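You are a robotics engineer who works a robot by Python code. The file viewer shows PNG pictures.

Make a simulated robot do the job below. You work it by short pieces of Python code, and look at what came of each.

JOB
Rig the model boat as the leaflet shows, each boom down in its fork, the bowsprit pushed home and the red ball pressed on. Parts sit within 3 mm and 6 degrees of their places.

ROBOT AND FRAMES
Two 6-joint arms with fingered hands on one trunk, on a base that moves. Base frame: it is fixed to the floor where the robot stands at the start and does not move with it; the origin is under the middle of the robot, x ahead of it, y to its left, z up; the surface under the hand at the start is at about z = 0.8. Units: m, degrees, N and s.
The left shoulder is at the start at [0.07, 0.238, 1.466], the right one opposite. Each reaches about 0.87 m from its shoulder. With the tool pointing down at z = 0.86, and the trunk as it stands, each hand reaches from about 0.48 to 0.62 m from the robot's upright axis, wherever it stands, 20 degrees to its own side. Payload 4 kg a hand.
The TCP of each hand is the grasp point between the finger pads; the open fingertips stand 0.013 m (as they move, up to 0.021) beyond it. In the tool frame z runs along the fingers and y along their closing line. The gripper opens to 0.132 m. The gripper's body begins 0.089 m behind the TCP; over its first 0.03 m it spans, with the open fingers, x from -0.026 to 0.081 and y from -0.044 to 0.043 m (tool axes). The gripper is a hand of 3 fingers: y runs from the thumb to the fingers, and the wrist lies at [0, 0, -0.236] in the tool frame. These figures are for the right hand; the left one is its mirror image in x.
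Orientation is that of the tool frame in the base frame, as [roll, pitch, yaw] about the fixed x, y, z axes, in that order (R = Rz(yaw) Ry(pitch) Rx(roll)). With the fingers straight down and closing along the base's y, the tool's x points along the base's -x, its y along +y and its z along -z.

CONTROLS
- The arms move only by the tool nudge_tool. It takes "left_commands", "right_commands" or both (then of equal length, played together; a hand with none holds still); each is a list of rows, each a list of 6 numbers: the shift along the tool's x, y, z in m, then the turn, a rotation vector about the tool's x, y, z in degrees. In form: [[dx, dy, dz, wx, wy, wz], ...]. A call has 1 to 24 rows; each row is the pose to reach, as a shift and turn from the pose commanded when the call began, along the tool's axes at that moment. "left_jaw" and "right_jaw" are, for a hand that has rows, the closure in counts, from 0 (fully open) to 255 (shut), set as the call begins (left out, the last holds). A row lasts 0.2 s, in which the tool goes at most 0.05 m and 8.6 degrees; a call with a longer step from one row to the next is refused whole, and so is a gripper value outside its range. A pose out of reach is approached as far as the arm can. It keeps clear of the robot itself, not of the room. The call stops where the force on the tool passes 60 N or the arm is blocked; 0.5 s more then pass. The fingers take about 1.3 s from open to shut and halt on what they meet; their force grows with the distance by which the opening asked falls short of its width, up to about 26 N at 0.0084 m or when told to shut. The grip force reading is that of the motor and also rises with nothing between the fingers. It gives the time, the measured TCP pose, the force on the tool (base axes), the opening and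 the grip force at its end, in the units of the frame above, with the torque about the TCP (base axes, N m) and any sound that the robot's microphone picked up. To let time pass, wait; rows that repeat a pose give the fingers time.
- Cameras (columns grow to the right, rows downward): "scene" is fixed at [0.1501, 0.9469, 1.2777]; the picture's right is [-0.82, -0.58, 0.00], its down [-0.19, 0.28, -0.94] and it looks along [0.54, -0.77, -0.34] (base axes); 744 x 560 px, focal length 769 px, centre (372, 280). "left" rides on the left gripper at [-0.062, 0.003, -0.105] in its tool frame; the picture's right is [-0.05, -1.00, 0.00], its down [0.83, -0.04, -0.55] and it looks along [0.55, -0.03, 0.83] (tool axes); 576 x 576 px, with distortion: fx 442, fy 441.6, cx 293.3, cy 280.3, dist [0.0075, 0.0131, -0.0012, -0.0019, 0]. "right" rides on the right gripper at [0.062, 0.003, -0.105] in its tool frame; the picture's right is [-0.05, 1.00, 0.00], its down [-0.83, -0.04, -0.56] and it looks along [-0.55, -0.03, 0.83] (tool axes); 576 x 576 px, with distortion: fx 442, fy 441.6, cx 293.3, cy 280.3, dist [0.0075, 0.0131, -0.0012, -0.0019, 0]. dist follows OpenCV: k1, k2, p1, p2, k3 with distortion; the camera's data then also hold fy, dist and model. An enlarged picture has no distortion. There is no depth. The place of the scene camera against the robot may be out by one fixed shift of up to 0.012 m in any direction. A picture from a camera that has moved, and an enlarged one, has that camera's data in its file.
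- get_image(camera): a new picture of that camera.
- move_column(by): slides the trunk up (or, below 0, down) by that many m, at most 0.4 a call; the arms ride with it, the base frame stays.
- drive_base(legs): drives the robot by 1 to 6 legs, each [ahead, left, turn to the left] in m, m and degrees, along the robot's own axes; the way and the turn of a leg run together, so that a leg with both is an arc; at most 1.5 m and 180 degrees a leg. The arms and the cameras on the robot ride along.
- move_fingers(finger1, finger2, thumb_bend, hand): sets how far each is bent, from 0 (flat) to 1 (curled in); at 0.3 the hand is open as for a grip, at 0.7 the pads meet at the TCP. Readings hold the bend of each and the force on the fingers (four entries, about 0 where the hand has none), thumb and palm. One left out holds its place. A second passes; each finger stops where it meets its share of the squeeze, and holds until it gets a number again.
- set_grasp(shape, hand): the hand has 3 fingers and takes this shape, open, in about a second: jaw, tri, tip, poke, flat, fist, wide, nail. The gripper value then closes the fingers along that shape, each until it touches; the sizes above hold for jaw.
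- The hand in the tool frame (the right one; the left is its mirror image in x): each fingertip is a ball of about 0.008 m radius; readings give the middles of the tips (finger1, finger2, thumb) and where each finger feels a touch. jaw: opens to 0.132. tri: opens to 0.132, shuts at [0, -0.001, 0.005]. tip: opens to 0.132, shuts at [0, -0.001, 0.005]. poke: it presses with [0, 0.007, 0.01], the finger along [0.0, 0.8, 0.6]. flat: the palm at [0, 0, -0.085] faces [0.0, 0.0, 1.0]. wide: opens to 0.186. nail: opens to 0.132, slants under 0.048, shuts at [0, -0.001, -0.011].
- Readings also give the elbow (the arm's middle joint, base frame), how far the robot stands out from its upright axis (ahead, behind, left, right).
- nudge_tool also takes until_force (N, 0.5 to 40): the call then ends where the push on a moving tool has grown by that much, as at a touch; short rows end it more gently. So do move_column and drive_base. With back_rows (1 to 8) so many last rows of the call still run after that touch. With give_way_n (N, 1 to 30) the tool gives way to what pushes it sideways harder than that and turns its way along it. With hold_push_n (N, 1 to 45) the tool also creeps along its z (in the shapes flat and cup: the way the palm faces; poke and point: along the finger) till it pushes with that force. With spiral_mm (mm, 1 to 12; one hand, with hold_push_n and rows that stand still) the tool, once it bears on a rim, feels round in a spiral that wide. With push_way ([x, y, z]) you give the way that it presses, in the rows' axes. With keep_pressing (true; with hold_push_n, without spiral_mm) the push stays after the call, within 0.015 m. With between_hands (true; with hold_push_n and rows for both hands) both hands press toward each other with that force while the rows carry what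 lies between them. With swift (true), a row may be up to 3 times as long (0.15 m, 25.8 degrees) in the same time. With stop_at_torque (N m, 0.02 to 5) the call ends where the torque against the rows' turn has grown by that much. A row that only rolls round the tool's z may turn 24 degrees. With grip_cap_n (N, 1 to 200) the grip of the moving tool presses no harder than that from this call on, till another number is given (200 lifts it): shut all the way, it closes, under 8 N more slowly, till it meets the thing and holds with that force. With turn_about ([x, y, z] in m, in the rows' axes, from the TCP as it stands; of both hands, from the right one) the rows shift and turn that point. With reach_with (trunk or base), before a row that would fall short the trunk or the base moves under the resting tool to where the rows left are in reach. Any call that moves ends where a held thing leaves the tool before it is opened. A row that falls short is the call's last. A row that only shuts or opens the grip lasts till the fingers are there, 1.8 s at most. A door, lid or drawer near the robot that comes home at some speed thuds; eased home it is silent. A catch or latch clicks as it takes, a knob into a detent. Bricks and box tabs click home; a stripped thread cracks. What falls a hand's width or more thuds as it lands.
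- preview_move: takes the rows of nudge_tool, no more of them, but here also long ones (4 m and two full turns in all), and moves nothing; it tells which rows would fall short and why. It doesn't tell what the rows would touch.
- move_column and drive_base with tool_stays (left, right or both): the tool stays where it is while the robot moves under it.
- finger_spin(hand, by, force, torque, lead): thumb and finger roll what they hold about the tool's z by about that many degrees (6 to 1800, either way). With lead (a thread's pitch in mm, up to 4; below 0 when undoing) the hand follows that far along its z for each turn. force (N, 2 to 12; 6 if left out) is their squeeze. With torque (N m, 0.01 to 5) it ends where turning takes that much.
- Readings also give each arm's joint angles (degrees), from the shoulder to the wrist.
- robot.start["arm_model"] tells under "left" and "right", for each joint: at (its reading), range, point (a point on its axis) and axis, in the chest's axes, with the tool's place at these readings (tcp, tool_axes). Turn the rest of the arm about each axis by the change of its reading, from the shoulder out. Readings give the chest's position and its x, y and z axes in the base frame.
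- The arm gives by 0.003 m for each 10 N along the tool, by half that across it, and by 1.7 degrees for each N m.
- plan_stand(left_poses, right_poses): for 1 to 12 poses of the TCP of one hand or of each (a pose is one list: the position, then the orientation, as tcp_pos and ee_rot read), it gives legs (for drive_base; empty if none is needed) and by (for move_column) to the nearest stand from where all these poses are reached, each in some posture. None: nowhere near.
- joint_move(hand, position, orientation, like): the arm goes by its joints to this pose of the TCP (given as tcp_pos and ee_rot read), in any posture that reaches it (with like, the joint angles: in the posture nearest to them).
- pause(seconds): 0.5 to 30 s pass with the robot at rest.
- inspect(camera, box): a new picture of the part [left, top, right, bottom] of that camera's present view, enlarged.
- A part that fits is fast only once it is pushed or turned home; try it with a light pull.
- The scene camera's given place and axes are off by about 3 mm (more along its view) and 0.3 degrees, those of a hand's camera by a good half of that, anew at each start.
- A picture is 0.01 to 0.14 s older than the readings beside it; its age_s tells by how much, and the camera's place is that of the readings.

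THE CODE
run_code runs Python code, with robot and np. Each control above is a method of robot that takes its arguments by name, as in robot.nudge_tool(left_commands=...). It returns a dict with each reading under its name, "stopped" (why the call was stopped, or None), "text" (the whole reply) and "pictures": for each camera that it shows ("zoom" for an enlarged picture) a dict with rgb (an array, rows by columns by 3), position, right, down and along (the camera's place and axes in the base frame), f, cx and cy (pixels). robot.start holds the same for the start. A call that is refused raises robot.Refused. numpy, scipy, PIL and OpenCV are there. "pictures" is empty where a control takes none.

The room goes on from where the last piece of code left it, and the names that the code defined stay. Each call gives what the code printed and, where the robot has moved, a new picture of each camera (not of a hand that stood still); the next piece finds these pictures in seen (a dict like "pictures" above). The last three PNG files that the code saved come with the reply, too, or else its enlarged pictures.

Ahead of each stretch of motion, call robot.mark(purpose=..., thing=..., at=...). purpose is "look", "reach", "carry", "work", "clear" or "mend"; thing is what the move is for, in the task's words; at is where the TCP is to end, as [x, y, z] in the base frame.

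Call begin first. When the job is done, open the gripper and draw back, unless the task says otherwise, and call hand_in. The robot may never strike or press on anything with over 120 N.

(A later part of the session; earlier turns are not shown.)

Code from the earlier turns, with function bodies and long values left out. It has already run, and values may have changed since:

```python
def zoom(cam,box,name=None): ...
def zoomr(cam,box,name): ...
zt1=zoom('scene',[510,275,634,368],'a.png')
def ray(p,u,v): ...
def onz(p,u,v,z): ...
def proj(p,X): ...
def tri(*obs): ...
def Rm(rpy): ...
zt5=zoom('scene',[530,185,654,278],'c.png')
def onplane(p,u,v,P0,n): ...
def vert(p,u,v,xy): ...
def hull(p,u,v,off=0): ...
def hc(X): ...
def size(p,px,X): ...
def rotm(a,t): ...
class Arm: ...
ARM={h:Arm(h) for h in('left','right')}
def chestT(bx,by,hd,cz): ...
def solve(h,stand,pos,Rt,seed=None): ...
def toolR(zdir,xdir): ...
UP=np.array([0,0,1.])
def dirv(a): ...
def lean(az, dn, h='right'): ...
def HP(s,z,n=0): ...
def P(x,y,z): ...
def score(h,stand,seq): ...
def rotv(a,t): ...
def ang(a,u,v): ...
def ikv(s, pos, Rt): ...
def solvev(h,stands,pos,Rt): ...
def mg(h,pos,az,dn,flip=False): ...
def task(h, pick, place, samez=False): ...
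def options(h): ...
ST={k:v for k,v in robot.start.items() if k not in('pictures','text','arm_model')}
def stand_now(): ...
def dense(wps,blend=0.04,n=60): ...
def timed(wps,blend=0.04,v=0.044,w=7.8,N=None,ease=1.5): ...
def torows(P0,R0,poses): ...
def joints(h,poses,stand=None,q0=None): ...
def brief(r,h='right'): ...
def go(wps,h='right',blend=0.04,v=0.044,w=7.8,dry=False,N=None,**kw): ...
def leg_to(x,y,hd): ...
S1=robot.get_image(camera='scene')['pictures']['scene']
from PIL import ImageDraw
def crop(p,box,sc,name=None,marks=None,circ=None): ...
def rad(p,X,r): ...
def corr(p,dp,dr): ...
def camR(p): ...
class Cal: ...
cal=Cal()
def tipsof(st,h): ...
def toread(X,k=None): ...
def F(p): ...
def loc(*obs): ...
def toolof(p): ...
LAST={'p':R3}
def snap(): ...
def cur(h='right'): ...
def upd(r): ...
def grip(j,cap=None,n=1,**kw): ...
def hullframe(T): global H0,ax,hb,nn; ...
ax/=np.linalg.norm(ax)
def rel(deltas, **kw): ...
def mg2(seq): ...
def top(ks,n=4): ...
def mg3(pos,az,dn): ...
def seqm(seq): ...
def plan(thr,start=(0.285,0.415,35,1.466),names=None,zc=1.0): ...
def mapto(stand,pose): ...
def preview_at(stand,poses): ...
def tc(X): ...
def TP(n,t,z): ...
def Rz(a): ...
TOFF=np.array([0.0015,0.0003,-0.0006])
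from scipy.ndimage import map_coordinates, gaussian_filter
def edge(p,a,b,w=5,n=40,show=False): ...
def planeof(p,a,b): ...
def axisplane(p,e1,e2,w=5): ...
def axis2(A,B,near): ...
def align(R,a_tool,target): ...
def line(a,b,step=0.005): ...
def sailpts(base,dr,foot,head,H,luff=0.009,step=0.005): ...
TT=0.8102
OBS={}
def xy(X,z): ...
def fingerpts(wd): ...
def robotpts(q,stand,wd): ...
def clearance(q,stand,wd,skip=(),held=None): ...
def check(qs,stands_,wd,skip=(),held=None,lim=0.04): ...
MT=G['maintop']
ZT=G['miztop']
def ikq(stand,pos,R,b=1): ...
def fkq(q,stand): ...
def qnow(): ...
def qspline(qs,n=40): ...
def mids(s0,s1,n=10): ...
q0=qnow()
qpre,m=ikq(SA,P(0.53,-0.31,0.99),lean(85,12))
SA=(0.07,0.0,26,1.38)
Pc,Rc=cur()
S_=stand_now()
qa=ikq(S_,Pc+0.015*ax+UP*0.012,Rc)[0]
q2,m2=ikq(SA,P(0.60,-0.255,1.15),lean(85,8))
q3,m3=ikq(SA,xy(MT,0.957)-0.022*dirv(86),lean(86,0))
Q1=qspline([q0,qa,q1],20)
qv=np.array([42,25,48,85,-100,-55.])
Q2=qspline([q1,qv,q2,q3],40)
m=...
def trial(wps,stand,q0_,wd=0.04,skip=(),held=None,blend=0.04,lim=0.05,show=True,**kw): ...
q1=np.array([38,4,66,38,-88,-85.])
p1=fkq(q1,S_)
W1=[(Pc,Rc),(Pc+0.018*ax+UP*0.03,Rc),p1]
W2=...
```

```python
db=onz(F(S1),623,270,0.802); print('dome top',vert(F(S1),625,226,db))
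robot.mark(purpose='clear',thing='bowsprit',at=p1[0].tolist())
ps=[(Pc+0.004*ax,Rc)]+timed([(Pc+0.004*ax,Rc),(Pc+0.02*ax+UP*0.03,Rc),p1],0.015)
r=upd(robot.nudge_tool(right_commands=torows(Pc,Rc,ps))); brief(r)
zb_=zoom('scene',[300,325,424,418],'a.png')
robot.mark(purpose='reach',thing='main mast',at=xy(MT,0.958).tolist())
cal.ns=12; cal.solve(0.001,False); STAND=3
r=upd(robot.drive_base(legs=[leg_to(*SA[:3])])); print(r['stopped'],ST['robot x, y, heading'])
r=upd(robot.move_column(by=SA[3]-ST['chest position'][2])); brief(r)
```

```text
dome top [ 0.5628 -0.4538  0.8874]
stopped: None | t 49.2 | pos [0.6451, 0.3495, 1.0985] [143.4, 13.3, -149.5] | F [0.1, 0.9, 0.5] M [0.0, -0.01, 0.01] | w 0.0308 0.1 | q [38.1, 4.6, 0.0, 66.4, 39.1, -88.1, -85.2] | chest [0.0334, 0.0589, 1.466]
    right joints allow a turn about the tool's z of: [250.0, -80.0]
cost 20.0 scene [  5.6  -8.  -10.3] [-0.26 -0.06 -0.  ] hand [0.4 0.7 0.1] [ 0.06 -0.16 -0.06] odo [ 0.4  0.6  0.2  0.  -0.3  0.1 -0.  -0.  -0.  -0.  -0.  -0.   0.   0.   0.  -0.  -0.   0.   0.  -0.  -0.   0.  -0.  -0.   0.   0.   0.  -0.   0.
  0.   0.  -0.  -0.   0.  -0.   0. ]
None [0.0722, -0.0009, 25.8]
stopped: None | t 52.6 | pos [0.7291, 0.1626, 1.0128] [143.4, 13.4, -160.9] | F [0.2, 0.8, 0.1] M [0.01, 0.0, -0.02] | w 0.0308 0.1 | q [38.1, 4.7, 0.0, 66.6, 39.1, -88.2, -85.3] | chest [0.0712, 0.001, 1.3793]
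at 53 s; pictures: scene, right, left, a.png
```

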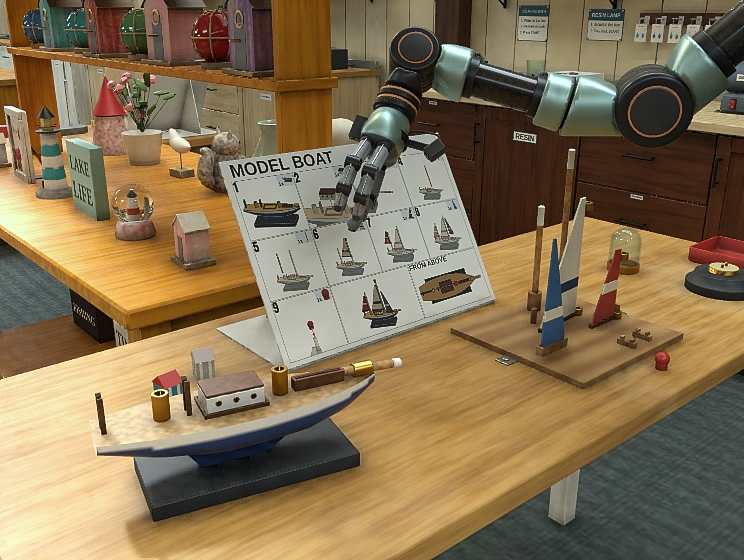

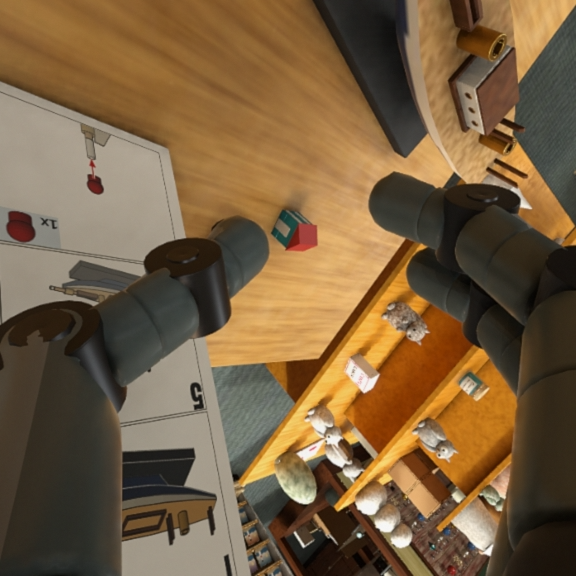

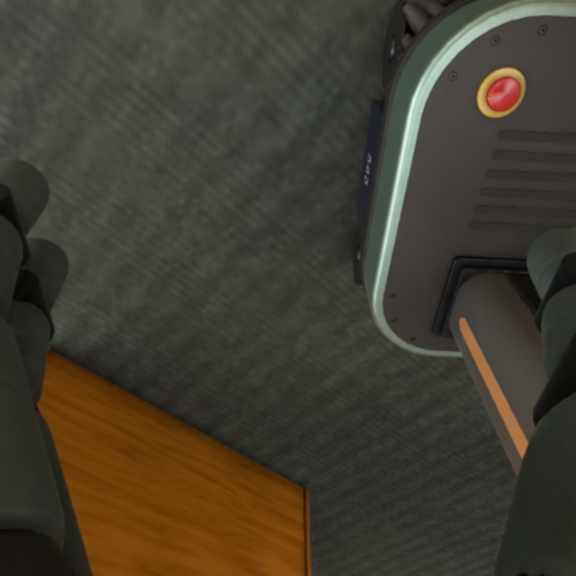

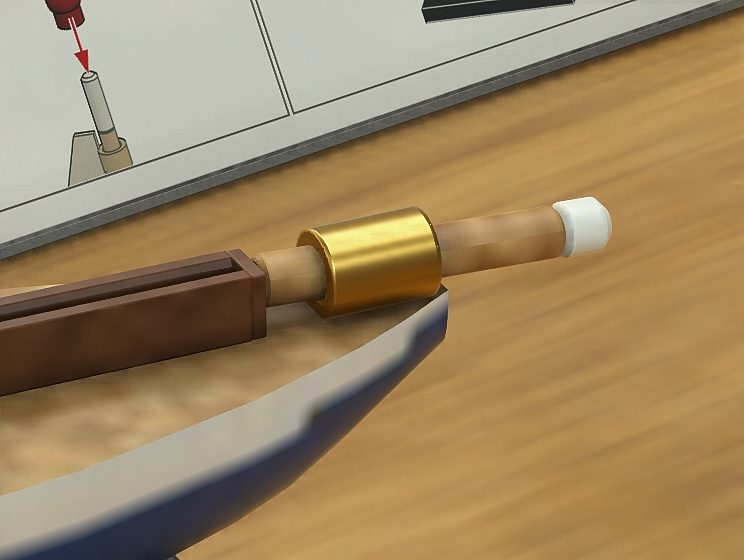

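```python
snap(); OBS['dome']=(line(db,db+UP*0.055),0.032)
S_=stand_now(); q0=qnow()
W2=[(P(0.695,-0.10,1.07),lean(88,18)),(P(0.662,-0.262,1.02),lean(86,4)),(P(0.588,-0.268,0.975),lean(86,0)),(xy(MT,0.962)-0.024*dirv(86),lean(86,0))]
ps2,J=trial([cur()]+W2,S_,q0,blend=[0.08,0.04,0.02],v=0.042)
t=robot.preview_move(right_commands=torows(*cur(),ps2[:24]))['text']; print(t)
```

```text
23 rows; min margin 15.0 max j2 56.0 max dq [ 6.  5. 11. 11.  9.  6.]
[[ 37.   5.  68.  40. -89. -83.  26.]
 [ 33.  16.  70.  61. -92. -58.  23.]
 [ 26.  28.  73.  83. -89. -34.  26.]
 [ 10.  45.  77. 112. -78.  -9.  37.]
 [ -5.  56.  62. 144. -82. -19.  20.]
 [-12.  47.  49. 148. -95. -36.  16.]]
  clearance mm: {'dome': (20, 22), 'main': (20, 22), 'whiterings': (47, 22)}
every row is in reach
right fingertips at the last pose, as now bent (base frame): [[0.613, -0.233, 0.974], [0.625, -0.234, 0.95], [0.568, -0.231, 0.962]]
at 53 s; pictures: scene
```

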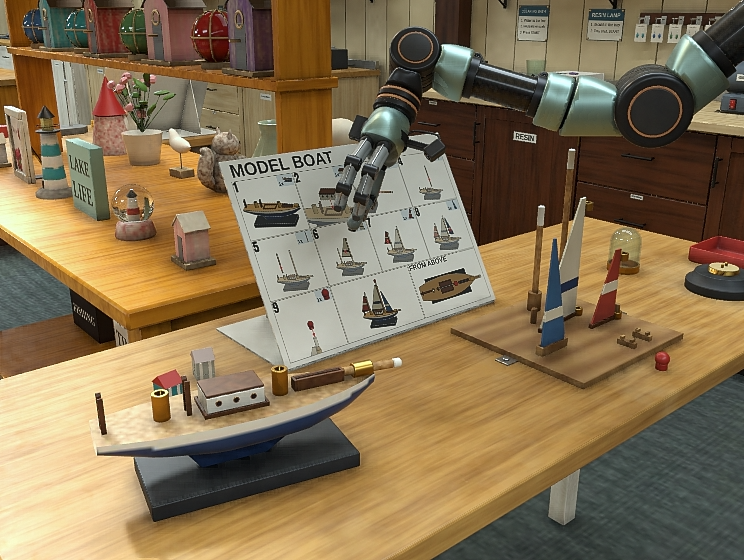

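```python
r=go(W2,blend=[0.08,0.04,0.02],v=0.042,right_jaw=180)
Pc,Rc=cur(); print(Pc,Rc,ST['right_fingertips'])
R10=LAST['p']
```

```text
stopped: None | t 57.7 | pos [0.5837, -0.2362, 0.9629] [5.6, -89.9, -99.6] | F [0.2, -0.3, -1.3] M [0.03, -0.01, 0.01] | w 0.0395 0.0 | q [-10.4, 46.8, 0.0, 47.9, 147.9, -95.8, -36.1] | chest [0.0697, -0.0006, 1.3796]
    right joints allow a turn about the tool's z of: [200.0, -130.0]
[ 0.5833 -0.2363  0.9612] [[ 0.0009  0.9977  0.0677]
 [-0.0001 -0.0677  0.9977]
 [ 1.     -0.0009  0.    ]] [[0.0122, 0.0278, 0.0044], [-0.0123, 0.0279, 0.0049], [-0.0009, -0.0288, 0.0041]]
at 58 s; pictures: scene, right
```

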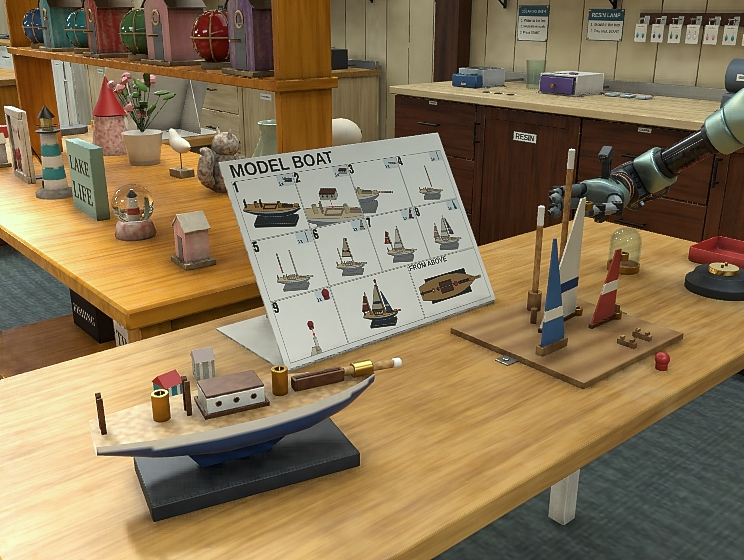

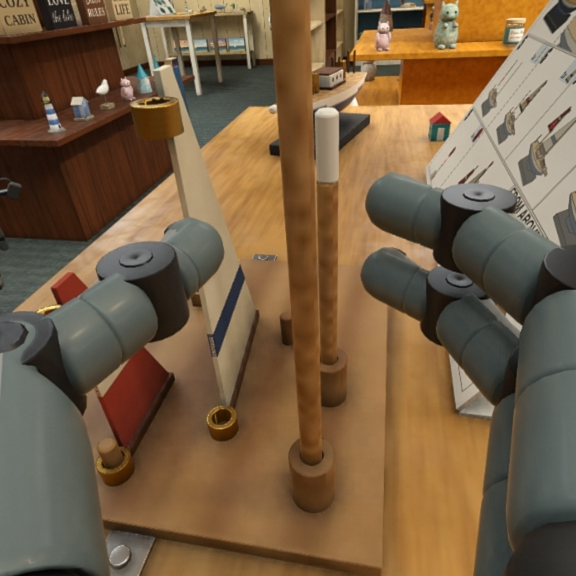

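```python
z10a=zoom('right',[110,50,230,170],'a.png')
z10b=zoom('right',[180,290,360,470],'b.png')
z10c=zoom('right',[20,255,250,485],'c.png')
z10d=zoom('right',[250,400,380,530])
z10e=zoom('right',[280,90,376,186])
```

```text
at 58 s; pictures: a.png, b.png, c.png
```

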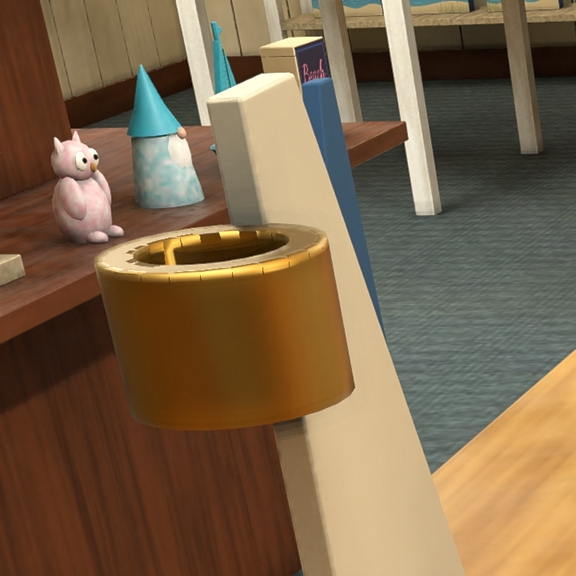

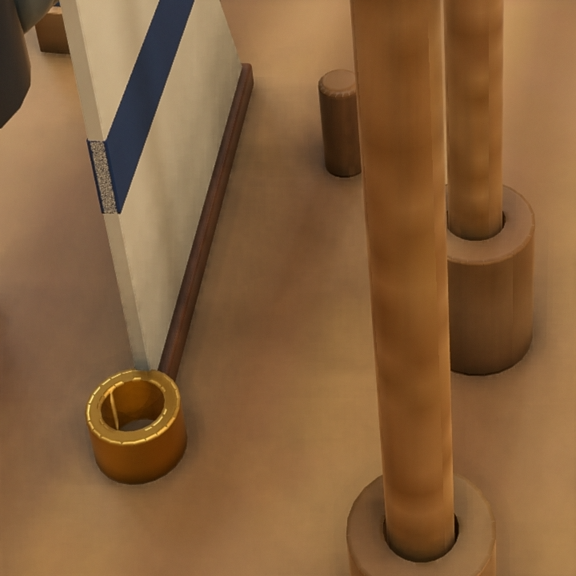

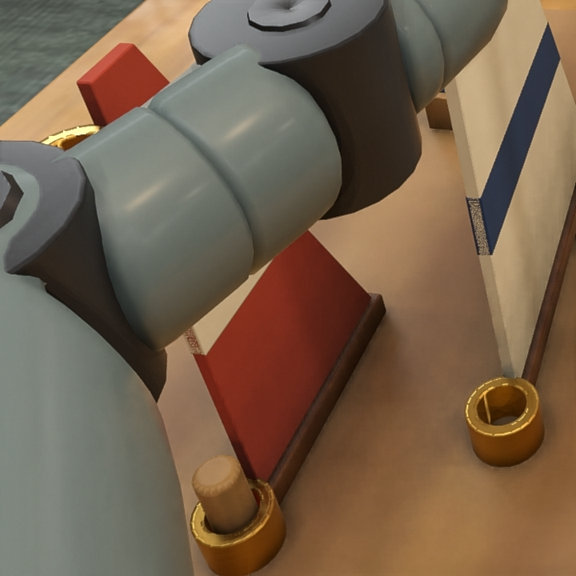

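```python
for n,ob in {'wringU':[(zt5,355,105),(z10a,212,250)],'wringL':[(zt1,412,196),(z10b,133,406)],'whead':[(zt5,337,76),(z10a,208,100)],'wheadA':[(zt5,311,84),(z10a,268,73)],'rhead':[(zt5,549,382),(z10c,78,81)]}.items():
    for o_ in ob: cal.add(n,*o_)
cal.add('peg',z10b,338,81); cal.add('rpeg',z10c,216,475)
cal.solve(0.001,False)
G={k:toread(v[0]) for k,v in cal.err.items()}
for k in('wringU','wringL','whead','wheadA','rhead','peg','rpeg','maintop','miztop'): print(k,tc(G[k]),cal.err[k][1])
print('white boom end (far top corner)',tc(onz(F(z10b),252,65,0.8162)), 'red boom end',tc(onz(F(z10c),382,296,0.8162)))
zs_=zoom('scene',[510,140,650,245])
A=axisplane(R10,((269,5),(299,440)),((310,5),(322,440)),w=3)
print('mast axis miss',(MT-A[0])@A[1],(xy(MT,0.85)-A[0])@A[1])
print('mast in tool',Rc.T@(xy(G['maintop'],Pc[2])-Pc)-TOFF)
print('ring inner dia',[np.linalg.norm(onz(F(z10b),99,406,G['wringL'][2])-onz(F(z10b),167,406,G['wringL'][2])),np.linalg.norm(onz(F(z10b),86,408,G['wringL'][2])-onz(F(z10b),181,404,G['wringL'][2]))])
```

```text
cost 37.9 scene [ 5.5 -8.5 -9.7] [-0.21 -0.    0.01] hand [-0.2  0.5  0.1] [ 0.14 -0.06 -0.07] odo [ 0.2  0.7  0.2 -0.3  0.2 -0.1 -0.2  0.3 -0.5 -0.   0.   0.  -0.  -0.   0.  -0.   0.  -0.   0.   0.  -0.  -0.  -0.  -0.   0.  -0.   0.  -0.   0.
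  0.  -0.  -0.  -0.   0.   0.   0. ]
wringU [ 0.5656 -0.0282  0.9914] [np.float64(0.7), np.float64(0.7)]
wringL [ 0.5647 -0.0268  0.8219] [np.float64(0.6), np.float64(0.6)]
whead [ 0.5637 -0.0182  1.0004] [np.float64(0.3), np.float64(0.3)]
wheadA [ 0.5628 -0.006   1.0005] [np.float64(0.2), np.float64(0.2)]
rhead [ 0.5167 -0.0528  0.9255] [np.float64(0.3), np.float64(0.3)]
peg [0.5865 0.055  0.8343] [np.float64(0.6), np.float64(0.1), np.float64(0.6)]
rpeg [ 0.5177 -0.0615  0.8342] [np.float64(0.1), np.float64(0.1), np.float64(0.1)]
maintop [ 0.6224 -0.0539  1.0602] [np.float64(0.2), np.float64(0.1), np.float64(0.1)]
miztop [0.6224 0.0107 0.9804] [np.float64(0.0), np.float64(0.1), np.float64(0.1)]
white boom end (far top corner) [0.5581 0.0802 0.8162] red boom end [0.5196 0.0072 0.8162]
edge 0.83 (np.float64(-0.5), np.float64(-1.25))
edge 0.65 (np.float64(-3.0), np.float64(-0.25))
mast axis miss 0.0008904649002242981 0.0005836922439759269
mast in tool [-0.0015  0.0021  0.024 ]
ring inner dia [np.float64(0.012242525628067151), np.float64(0.01696790994141901)]
at 58 s; pictures: 167_zoom.png
```

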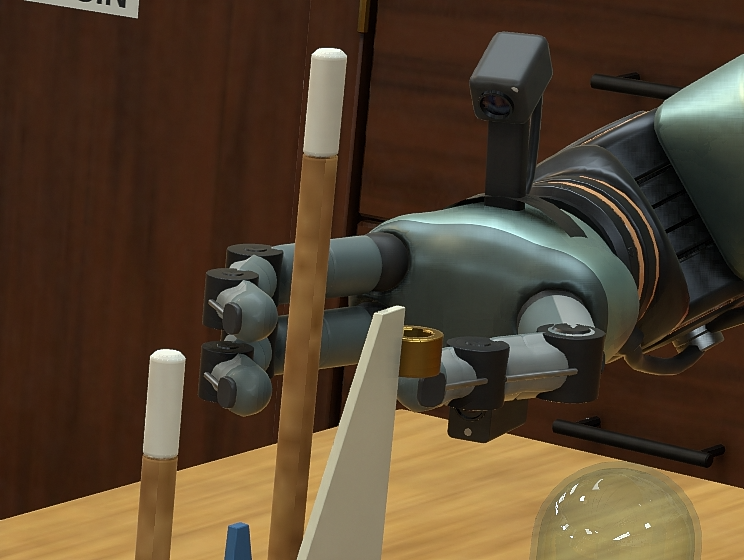

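```python
def on_plane_tool(A,x,z,pose=None):
    Pc,Rc=pose or cur(); X0=Pc+Rc@(np.array([x,0,z])+TOFF); return -((X0-A[0])@A[1])/(Rc[:,1]@A[1])
A=axisplane(R10,((269,5),(299,440)),((310,5),(322,440)),w=4)
Bm=axisplane(zs_,((303,165),(278,440)),((337,165),(310,440)),w=5)
Xm,dm=axis2(A,Bm,Pc); print(Xm,dm,Rc.T@(Xm-Pc)-TOFF)
d=Rc.T@(Xm-Pc)-TOFF-np.array([0,0,0.0045]); d[0]=0
r=go([(Pc+Rc@d,Rc)],v=0.012)
Pc,Rc=cur(); print(Rc.T@(Xm-Pc)-TOFF)
```

```text
edge 0.83 (np.float64(-0.5), np.float64(-1.25))
edge 0.64 (np.float64(-3.0), np.float64(-0.25))
edge 0.9 (np.float64(1.0), np.float64(0.5))
edge 0.85 (np.float64(-0.25), np.float64(-2.25))
[ 0.5871 -0.2131  0.9613] [-0.0011  0.005  -1.    ] [-0.0014  0.0019  0.024 ]
stopped: None | t 59.3 | pos [0.5877, -0.2173, 0.9607] [41.1, -90.0, -135.0] | F [0.3, 0.0, 0.5] M [-0.03, -0.02, 0.03] | w 0.0395 0.1 | q [-10.7, 45.9, 0.0, 51.3, 147.4, -92.7, -35.0] | chest [0.0697, -0.0006, 1.3796]
    right joints allow a turn about the tool's z of: [200.0, -130.0]
[ 0.0002 -0.0014  0.0042]
at 59 s; pictures: scene, right
```

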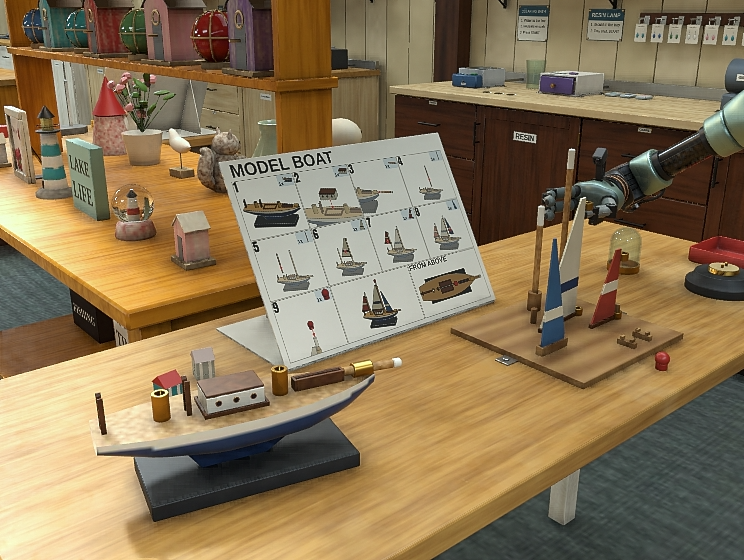

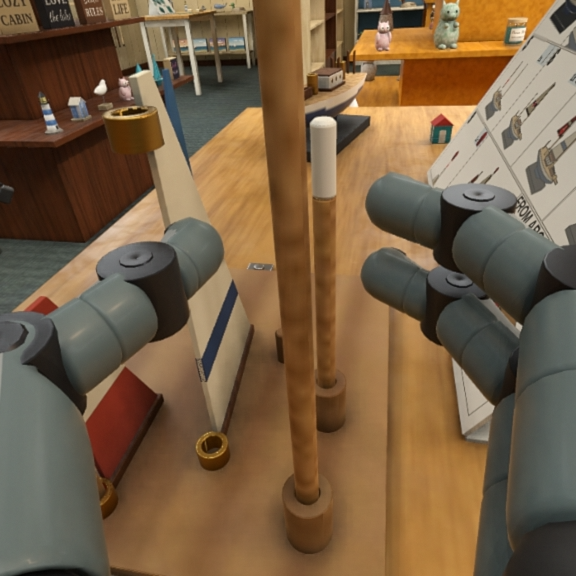

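```python
r=grip(255,14)
Pc,Rc=cur(); S_=stand_now(); q0=qnow()
Lm=Pc[2]-TT
heldM=np.array([(x,0,0.0045,0.005) for x in np.arange(-Lm,0.10,0.005)])
Rm_=lean(82,0)
MS=xy(G['mainsock'],0.9106)
tgt=MS+UP*(Lm+0.014)-Rm_@(np.array([0,0,0.0045])+TOFF*[0,1,1])
W=[(Pc+UP*0.06,Rc),(P(0.665,-0.19,1.06),lean(88,0)),(P(0.69,-0.05,1.10),lean(86,0)),(P(0.675,0.25,1.105),Rm_),(tgt+UP*0.025,Rm_),(tgt,Rm_)]
ps,J=trial([cur()]+W,S_,q0,wd=0.01,skip=('main',),held=heldM,blend=[0.015,0.05,0.06,0.05,0.02])
for i in range(5): print(i,ps[i][0]-Pc,{k:round(v*1000) for k,v in clearance(J[i,:6],S_,0.01,('main',),heldM).items() if v<0.04})
check(J[5:],S_,0.01,('main',),heldM,0.06)
```

```text
stopped: None | t 61.2 | pos [0.5876, -0.2174, 0.9607] [-129.6, -90.0, 35.7] | F [-0.3, -0.3, -0.4] M [0.01, 0.0, -0.02] | w 0.0067 12.8 | q [-10.7, 45.9, 0.0, 51.3, 147.4, -92.7, -35.0] | chest [0.0697, -0.0006, 1.3796]
    right joints allow a turn about the tool's z of: [200.0, -130.0]
   fingers [1.5, 0.3, 0.1, 0.1, 2.0, 0.1] [[0.0118, 0.0099, 0.0039], [-0.011, 0.0113, 0.0054], [0.0, -0.0139, 0.004]] [0.69, 0.68, 0.67]
19 rows; min margin 3.7 max j2 56.0 max dq [ 8.  7. 11.  9.  6.  6.]
[[-15.  48.  57. 151. -90. -35.  13.]
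 [ -8.  54.  65. 152. -84. -22.  12.]
 [  3.  41.  82. 132. -65.  -3.  32.]
 [ 10.  21.  87. 107. -60.   8.  44.]
 [ 20.  -4.  78.  81. -56.   9.  19.]
 [ 31. -16.  53.  81. -47.  -7.   7.]]
  clearance mm: {'holders': (-14, 0), 'fittings': (8, 18), 'table': (18, 0), 'dome': (31, 0), 'hull': (36, 18), 'whiterings': (38, 0), 'white': (42, 11), 'miz': (45, 2)}
0 [0.     0.     0.0143] {'holders': -14, 'whiterings': 38, 'dome': 31, 'table': 18}
1 [0.0013 0.0004 0.0536] {'holders': 13}
2 [0.0336 0.0117 0.0776] {}
3 [0.0663 0.0314 0.0965] {}
4 [0.084  0.067  0.1118] {}
  clearance mm: {'fittings': (8, 13), 'hull': (36, 13), 'white': (42, 6), 'whiterings': (48, 5)}
at 61 s; pictures: scene, right
```

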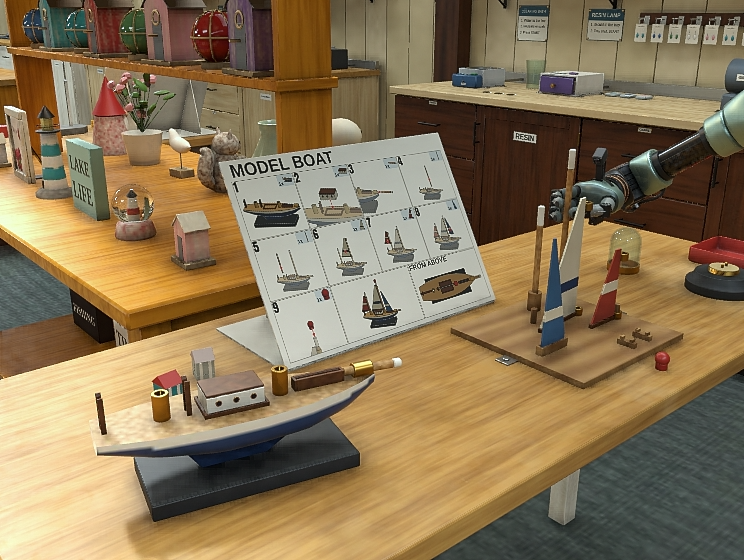

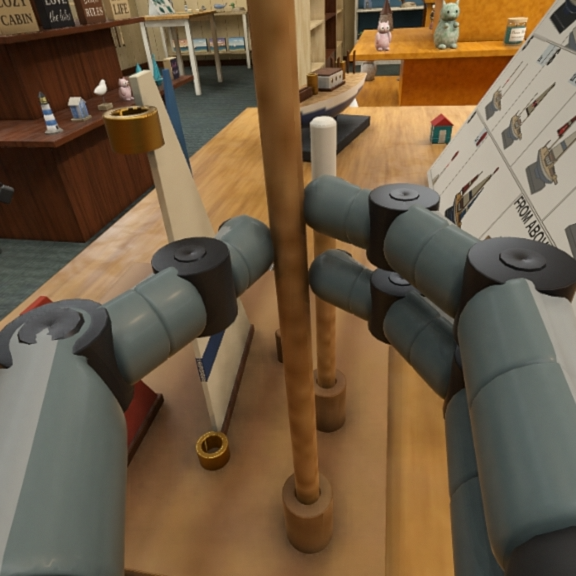

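```python
r=robot.get_image(camera='right'); print(r['text'])
```

```text
taken
at 61 s; pictures: none, as the robot has not moved
```

```python
robot.mark(purpose='carry',thing='main mast',at=(tgt-UP*0.042).tolist())
r=rel([UP*0.0005,UP*0.005,UP*0.018],grip_cap_n=22,right_jaw=255); print(ST['right_finger forces'],ST['right_fingertips'])
zs_=zoom('scene',[510,130,650,235],'a.png')
```

```text
stopped: None | t 62.3 | pos [0.5868, -0.2193, 0.9792] [-150.9, -89.9, 57.0] | F [-0.8, -0.2, -0.5] M [0.0, 0.01, 0.0] | w 0.0059 22.0 | q [-14.8, 48.9, 0.0, 57.3, 151.6, -89.5, -33.9] | chest [0.0694, -0.0008, 1.3796]
    right joints allow a turn about the tool's z of: [200.0, -130.0]
   moved (hull axes) [ 1.7589 -0.5303 19.2072]
[10.0, 10.4, 0.1, 0.0, 20.3, 0.0] [[0.0119, 0.0111, 0.0054], [-0.011, 0.0113, 0.0054], [0.0, -0.0096, 0.0029]]
at 62 s; pictures: scene, right, a.png
```

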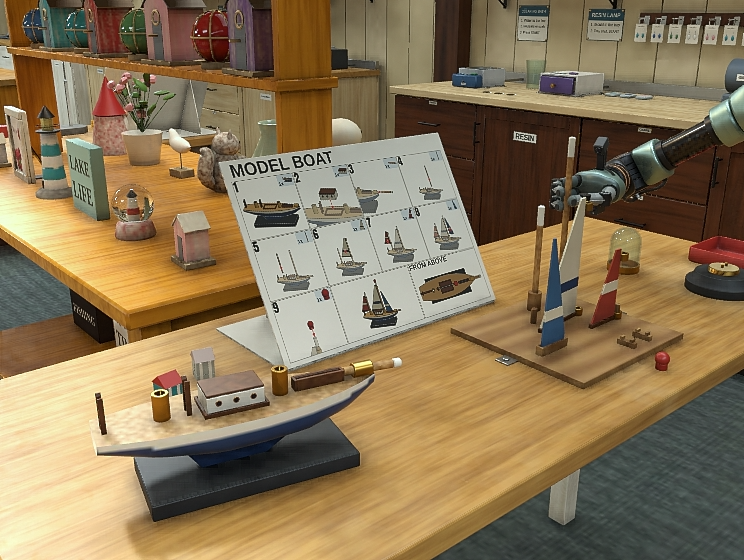

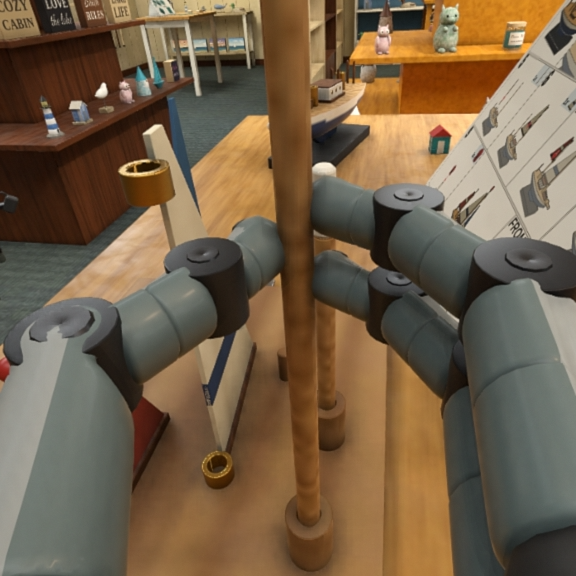

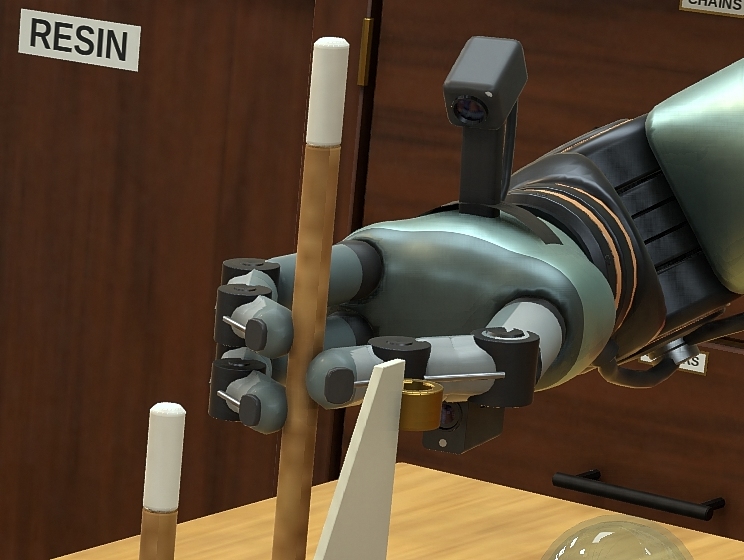

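```python
Pc,Rc=cur(); q0=qnow()
Rm_=lean(84,0)
tgt=MS+UP*(Lm+0.016)-Rm_@(np.array([0,0,0.0045])+TOFF*[0,1,1])
W=[(Pc+UP*0.04,Rc),(P(0.665,-0.19,1.06),lean(88,0)),(P(0.69,-0.05,1.10),lean(86,0)),(P(0.685,0.25,1.10),Rm_),(tgt+UP*0.012,Rm_),(tgt,Rm_)]
ps,J=trial([cur()]+W,S_,q0,wd=0.01,skip=('main',),held=heldM,blend=[0.012,0.05,0.06,0.05,0.02],v=0.04)
print(J[-6:].round(0))
for i in range(4): print(i,ps[i][0]-Pc)
print(robot.preview_move(right_commands=torows(*cur(),ps[:24]))['text'])
```

```text
20 rows; min margin 2.9 max j2 57.0 max dq [8. 6. 7. 8. 5. 6.]
[[-19.  51.  62. 155. -87. -34.   9.]
 [ -8.  54.  65. 152. -84. -22.  12.]
 [  2.  42.  81. 134. -66.  -5.  30.]
 [ 13.  18.  84. 104. -61.   8.  41.]
 [ 23.  -3.  72.  84. -57.   6.  20.]
 [ 32. -15.  51.  82. -49.  -7.   8.]]
  clearance mm: {'holders': (-8, 0), 'fittings': (10, 19), 'table': (35, 0), 'whiterings': (36, 0), 'hull': (38, 19), 'white': (41, 11), 'miz': (46, 2), 'dome': (49, 0)}
[[ 21.   2.  76.  87. -59.   8.  25.]
 [ 23.  -3.  72.  84. -57.   6.  20.]
 [ 25.  -8.  68.  81. -55.   4.  15.]
 [ 28. -12.  62.  79. -53.   1.  11.]
 [ 31. -15.  55.  80. -50.  -4.   8.]
 [ 32. -15.  51.  82. -49.  -7.   8.]]
0 [0.     0.     0.0131]
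1 [0.0096 0.0035 0.045 ]
2 [0.0427 0.0154 0.0625]
3 [0.0707 0.0364 0.0794]
right hand would fall short: row 19 (row 19: the arm would meet the robot's body; short by 0.007 m and 0.0 degrees; another posture of the arm reaches the last pose; with reach_with the robot looks for a place from which the rows are in reach)
right fingertips at the last pose, as now bent (base frame): [[0.667, 0.398, 1.09], [0.667, 0.398, 1.066], [0.646, 0.399, 1.078]]
at 62 s; pictures: scene
```

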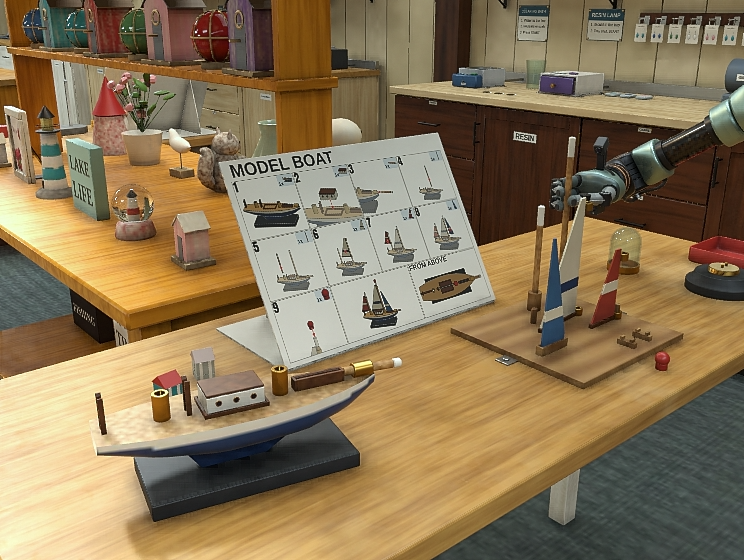

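```python
for a in (88,92,96):
    Rm_=lean(a,0); tgt=MS+UP*(Lm+0.016)-Rm_@(np.array([0,0,0.0045])+TOFF*[0,1,1])
    W=[(Pc+UP*0.032,lean(89,0)),(P(0.665,-0.19,1.055),lean(91,0)),(P(0.69,-0.05,1.10),lean(90,0)),(P(0.675,0.25,1.10),Rm_),(tgt+UP*0.012,Rm_),(tgt,Rm_)]
    ps,J=trial([cur()]+W,S_,q0,wd=0.01,skip=('main',),held=heldM,blend=[0.01,0.05,0.06,0.05,0.02],v=0.04,show=False)
    ext=[(tgt-UP*0.046,Rm_),(tgt-UP*0.046+0.006*dirv(150),Rm_),(tgt-UP*0.046-0.04*dirv(a),Rm_)]
    print(a,J[:,-1].min().round(1),joints('right',ext,S_,J[-1,:6]).round(0)[:2],[ (p[0]-Pc).round(3) for p in ps[:2]])
    print(robot.preview_move(right_commands=torows(*cur(),(ps+ext)[:24]))['text'].split('\n')[0])
```

```text
88 9.5 [[ 43. -12.  25.  97. -53. -27.  11.]
 [ 42. -13.  27.  96. -53. -26.  10.]] [array([0.   , 0.   , 0.013]), array([0.015, 0.006, 0.041])]
every row is in reach
92 9.6 [[ 51. -11.  11. 101. -58. -33. -99.]
 [ 51. -12.  11. 101. -58. -33. -99.]] [array([0.   , 0.   , 0.013]), array([0.015, 0.006, 0.041])]
right hand would fall short: row 21, 22 (row 21: the arm is stretched; short by 0.014 m and 0.0 degrees; another posture of the arm reaches the last pose; with reach_with the robot looks for a place from which the rows are in reach)
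96 9.6 [[ 52. -11.  11.  98. -62. -31. -99.]
 [ 51. -11.  11.  98. -62. -31. -99.]] [array([0.   , 0.   , 0.013]), array([0.015, 0.006, 0.041])]
right hand would fall short: row 21, 22, 23 (row 21: the arm is stretched; short by 0.038 m and 0.0 degrees; the last pose is in reach with the trunk moved by -0.15 m; with reach_with the robot looks for a place from which the rows are in reach)
at 62 s; pictures: scene
```

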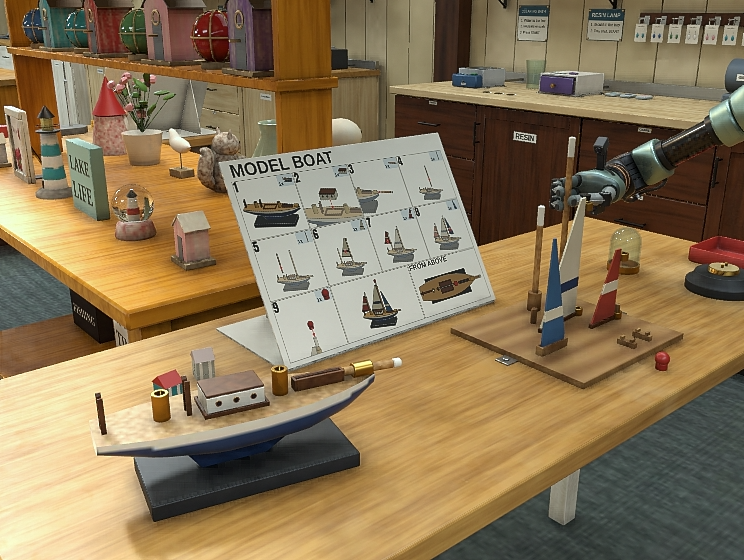

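```python
Rm_=lean(87,0); tgt=MS+UP*(Lm+0.016)-Rm_@(np.array([0,0,0.0045])+TOFF*[0,1,1])
p0=(Pc+UP*0.026,lean(88,0))
W=[p0,(Pc+UP*0.045+P(0.006,0.002,0),lean(89,0)),(P(0.665,-0.19,1.055),lean(91,0)),(P(0.69,-0.05,1.10),lean(90,0)),(P(0.675,0.25,1.10),Rm_),(tgt+UP*0.012,Rm_),(tgt,Rm_)]
ps,J=trial(W,S_,q0,wd=0.01,skip=('main',),held=heldM,blend=[0.01,0.05,0.06,0.05,0.02],v=0.04)
ps=[(Pc+UP*0.01,Rc),p0]+ps
t=robot.preview_move(right_commands=torows(*cur(),ps))['text']; print(len(ps),t.split('\n')[0])
if t.startswith('every'):
    r=upd(robot.nudge_tool(right_commands=torows(*cur(),ps))); brief(r); print(ST['right_finger forces'])
    Pc,Rc=cur(); print(Pc-tgt)
    za=zoom('right',[240,430,380,570],'a.png'); zb_=zoom('scene',[215,315,339,408],'b.png')
```

```text
19 rows; min margin 6.7 max j2 55.0 max dq [9. 6. 8. 7. 5. 6.]
[[-20.  55.  65. 157. -87. -32.   7.]
 [ -0.  50.  63. 144. -87. -17.  20.]
 [  8.  37.  79. 127. -70.  -1.  37.]
 [ 14.  19.  82. 106. -65.   7.  42.]
 [ 23.  -2.  72.  85. -61.   6.  21.]
 [ 35. -14.  47.  84. -52.  -9.   9.]]
  clearance mm: {'fittings': (10, 18), 'holders': (17, 0), 'hull': (38, 18), 'white': (42, 11), 'whiterings': (45, 0), 'miz': (45, 1)}
21 every row is in reach
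stopped: None | t 67.7 | pos [0.6554, 0.3958, 1.0778] [43.8, -89.8, -137.1] | F [-0.1, 0.0, 0.2] M [-0.01, 0.0, 0.0] | w 0.0062 21.6 | q [36.6, -13.3, 0.0, 45.2, 85.4, -52.0, -9.9] | chest [0.0704, 0.002, 1.3796]
    right joints allow a turn about the tool's z of: [180.0, -160.0]
[9.6, 10.6, 0.0, 0.0, 19.1, 0.0]
[0.0024 0.0026 0.001 ]
at 68 s; pictures: scene, right, a.png, b.png
```

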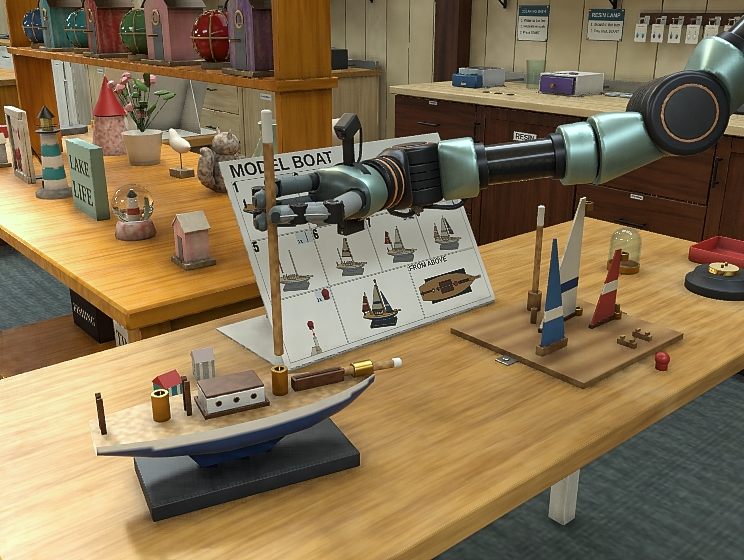

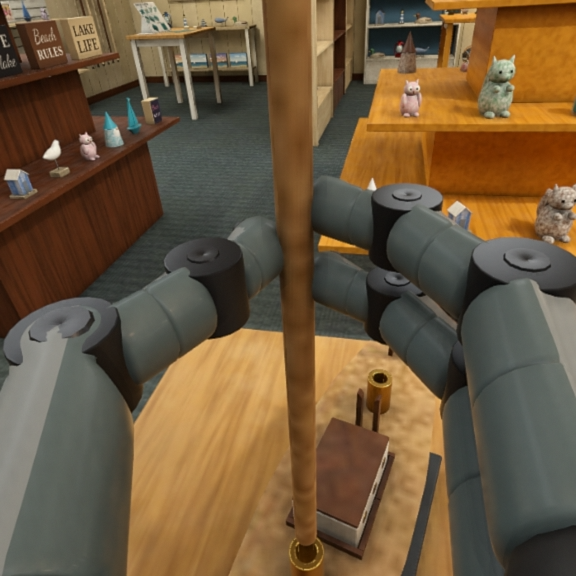

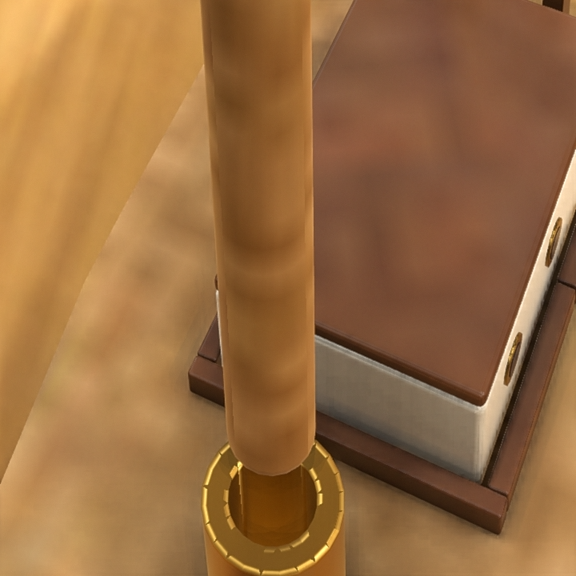

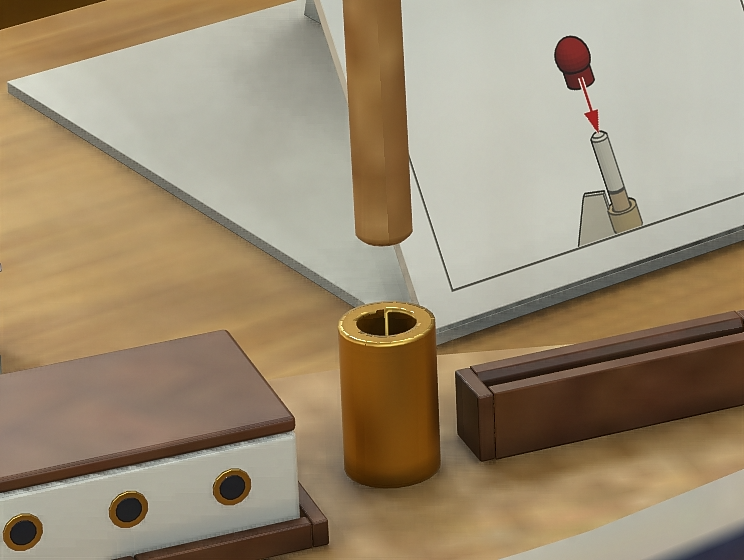

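```python
def circfit(p,C,r,nrm=UP,search=0.0025,arc=(0,360),show=None,rs=(0,)):
    q=F(p); im=gaussian_filter(p['rgb'].astype(float),(1,1,0)); gy,gx=np.gradient(im,axis=(0,1))
    nrm=np.array(nrm,float); e1=np.cross(nrm,q['along']); e1/=np.linalg.norm(e1); e2=np.cross(nrm,e1)
    th=np.radians(np.linspace(*arc,72,endpoint=False)); best=(-1,)
    c0=proj(q,C); sc=q['f']/((C-q['position'])@q['along']); S=search*sc
    for dr in rs:
        ring=proj(q,C+(r+dr)*(np.outer(np.cos(th),e1)+np.outer(np.sin(th),e2))); ring2=proj(q,C+(r+dr)*(np.outer(np.cos(th+.01),e1)+np.outer(np.sin(th+.01),e2)))
        tg=ring2-ring; nr=np.c_[-tg[:,1],tg[:,0]]; nr/=np.linalg.norm(nr,axis=1)[:,None]; o=np.zeros(2)
        for st,rg in((1.0,S),(0.25,1.5)):
            g=np.arange(-rg,rg+1e-6,st); O=np.stack(np.meshgrid(g,g),-1).reshape(-1,2)+o; X=ring[None]+O[:,None]
            v=np.sqrt(sum((map_coordinates(gx[...,c],[X[...,1]-.5,X[...,0]-.5],order=1)*nr[:,0]+map_coordinates(gy[...,c],[X[...,1]-.5,X[...,0]-.5],order=1)*nr[:,1])**2 for c in range(3)))
            s=np.sqrt(v).mean(1); o=O[s.argmax()]
        if s.max()>best[0]: best=(s.max(),c0+o,ring+o,dr)
    if show:
        c=best[1]; h=int(r*sc*2.0); box=(int(c[0]-h),int(c[1]-h),int(c[0]+h),int(c[1]+h)); im2=crop(p,box,280/h/1.0,None,[c]); d=ImageDraw.Draw(im2)
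        for x,y in best[2]: x=(x-box[0])*280/h; y=(y-box[1])*280/h; d.ellipse([x-1,y-1,x+1,y+1],fill=(255,0,0))
        im2.save(show)
    print('circ',round(best[0],2),best[1].round(1),best[3])
    return best[1]
def atz(X,d,z): return X+d*(z-X[2])/d[2]
u1=circfit(za,MS,0.0054,show='a.png',rs=(-.0002,0,.0002,.0004)); u2=circfit(zb_,MS,0.0054,show='b.png',rs=(-.0002,0,.0002,.0004))
Sx,e=tri((F(za),*u1),(F(zb_),*u2)); print('socket',Sx,e,MS)
A=axisplane(za,((202,10),(229,440)),((311,10),(316,430)),w=4); B=axisplane(zb_,((343,5),(355,230)),((401,5),(412,230)),w=4)
Xm,dm=axis2(A,B,Sx); dm*=np.sign(dm[2]); print('mast',atz(Xm,dm,Sx[2])-Sx,dm)
zt_=zoom('scene',[215,100,339,193],'c.png')
```

```text
circ 4.24 [272.7 499.1] -0.0002
circ 6.7 [386.5 322.2] -0.0002
socket [0.6535 0.3982 0.9108] [0.0002, 0.0002] [0.6536 0.3977 0.9106]
edge 0.68 (np.float64(0.5), np.float64(2.0))
edge 0.85 (np.float64(-0.25), np.float64(0.0))
edge 0.92 (np.float64(0.0), np.float64(-0.25))
edge 0.91 (np.float64(-0.25), np.float64(-0.5))
mast [ 0.0002 -0.0011  0.    ] [ 0.0141 -0.0019  0.9999]
at 68 s; pictures: a.png, b.png, c.png
```

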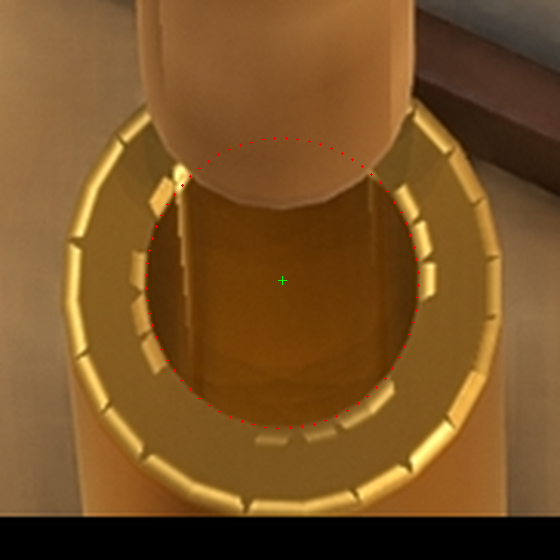

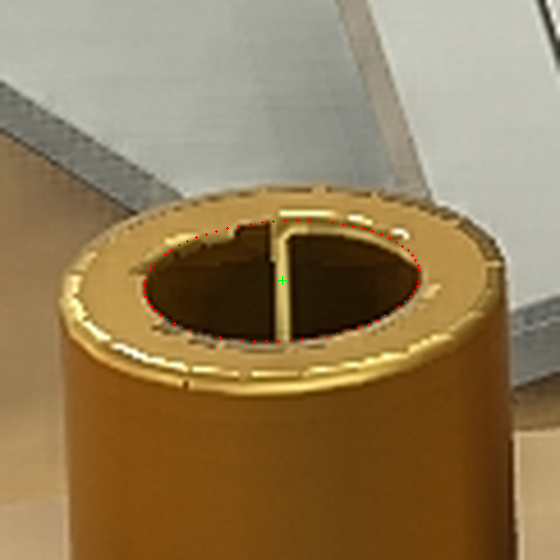

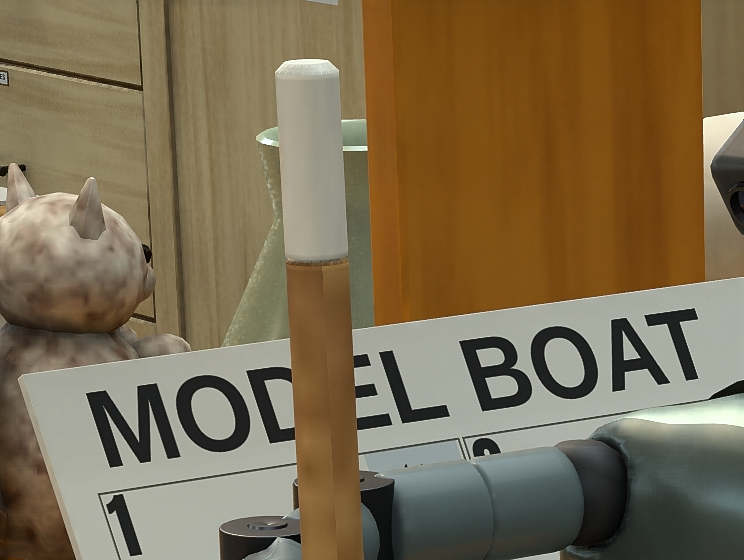

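```python
def plane2(o,X1,X2):
    n=np.cross(X1-o,X2-o); return o,n/np.linalg.norm(n)
def raymid(p,e1,e2,w=4):
    a=edge(p,*e1,w=w); b=edge(p,*e2,w=w); q=F(p); o,d1=ray(q,*((a[0]+a[1])/2)); 
    n1=planeof(p,*a)[1]; n2=planeof(p,*b)[1]; n2=n2*np.sign(n1@n2); n=(n1+n2)/np.linalg.norm(n1+n2); d=d1-n*(d1@n); return o,d/np.linalg.norm(d)
def longplane(*rays):
    o=rays[0][0]; return plane2(o,o+rays[0][1],o+rays[1][1])
R11=LAST['p']; zu=zoom('right',[230,0,370,140])
A=longplane(raymid(za,((213,200),(229,440)),((313,200),(316,430))),raymid(zu,((144,10),(185,500)),((330,10),(337,500)),w=9))
B=longplane(raymid(zb_,((343,5),(355,230)),((401,5),(412,230))),raymid(zt_,((287,275),(299,520)),((349,275),(359,520))))
Xm,dm=axis2(A,B,Sx); dm*=np.sign(dm[2]); print('mast',atz(Xm,dm,Sx[2])-Sx,dm)
o_,r_=ray(F(zb_),384,234); t_=np.linalg.lstsq(np.stack([dm,-r_],1),o_-Xm,rcond=None)[0]; Eb=Xm+dm*t_[0]
o_,r_=ray(F(zt_),307,62); t_=np.linalg.lstsq(np.stack([dm,-r_],1),o_-Xm,rcond=None)[0]; Et=Xm+dm*t_[0]
print(Eb,Et,np.linalg.norm(Et-Eb))
Pc,Rc=cur(); mE=Rc.T@(Eb-Pc); mD=Rc.T@dm; print(mE,mD)
Rn=align(Rc,mD,UP); Pn=Sx+UP*0.003-Rn@mE
r=go([(Pn,Rn)],v=0.008)
Pc,Rc=cur(); print(Pc+Rc@mE-Sx,Rc@mD)
za=zoom('right',[240,430,380,570],'a.png'); zb_=zoom('scene',[215,315,339,408],'b.png')
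```

```text
mast [ 0.0002 -0.0011  0.    ] [ 0.0159 -0.0024  0.9999]
[0.654 0.397 0.927] [0.6579 0.3965 1.1764] 0.24937566168579106
[-0.1499 -0.0021 -0.0003] [0.9998 0.0195 0.0033]
stopped: None | t 68.9 | pos [0.6539, 0.3966, 1.0635] [88.0, -89.3, 179.0] | F [0.3, 1.3, 0.5] M [0.0, -0.02, 0.01] | w 0.0062 21.6 | q [37.3, -13.2, 0.0, 41.7, 87.6, -51.8, -13.9] | chest [0.0704, 0.0023, 1.3796]
    right joints allow a turn about the tool's z of: [180.0, -150.0]
[ 0.0006 -0.0004  0.0039] [0.0028 0.0028 1.    ]
at 69 s; pictures: scene, right, a.png, b.png
```

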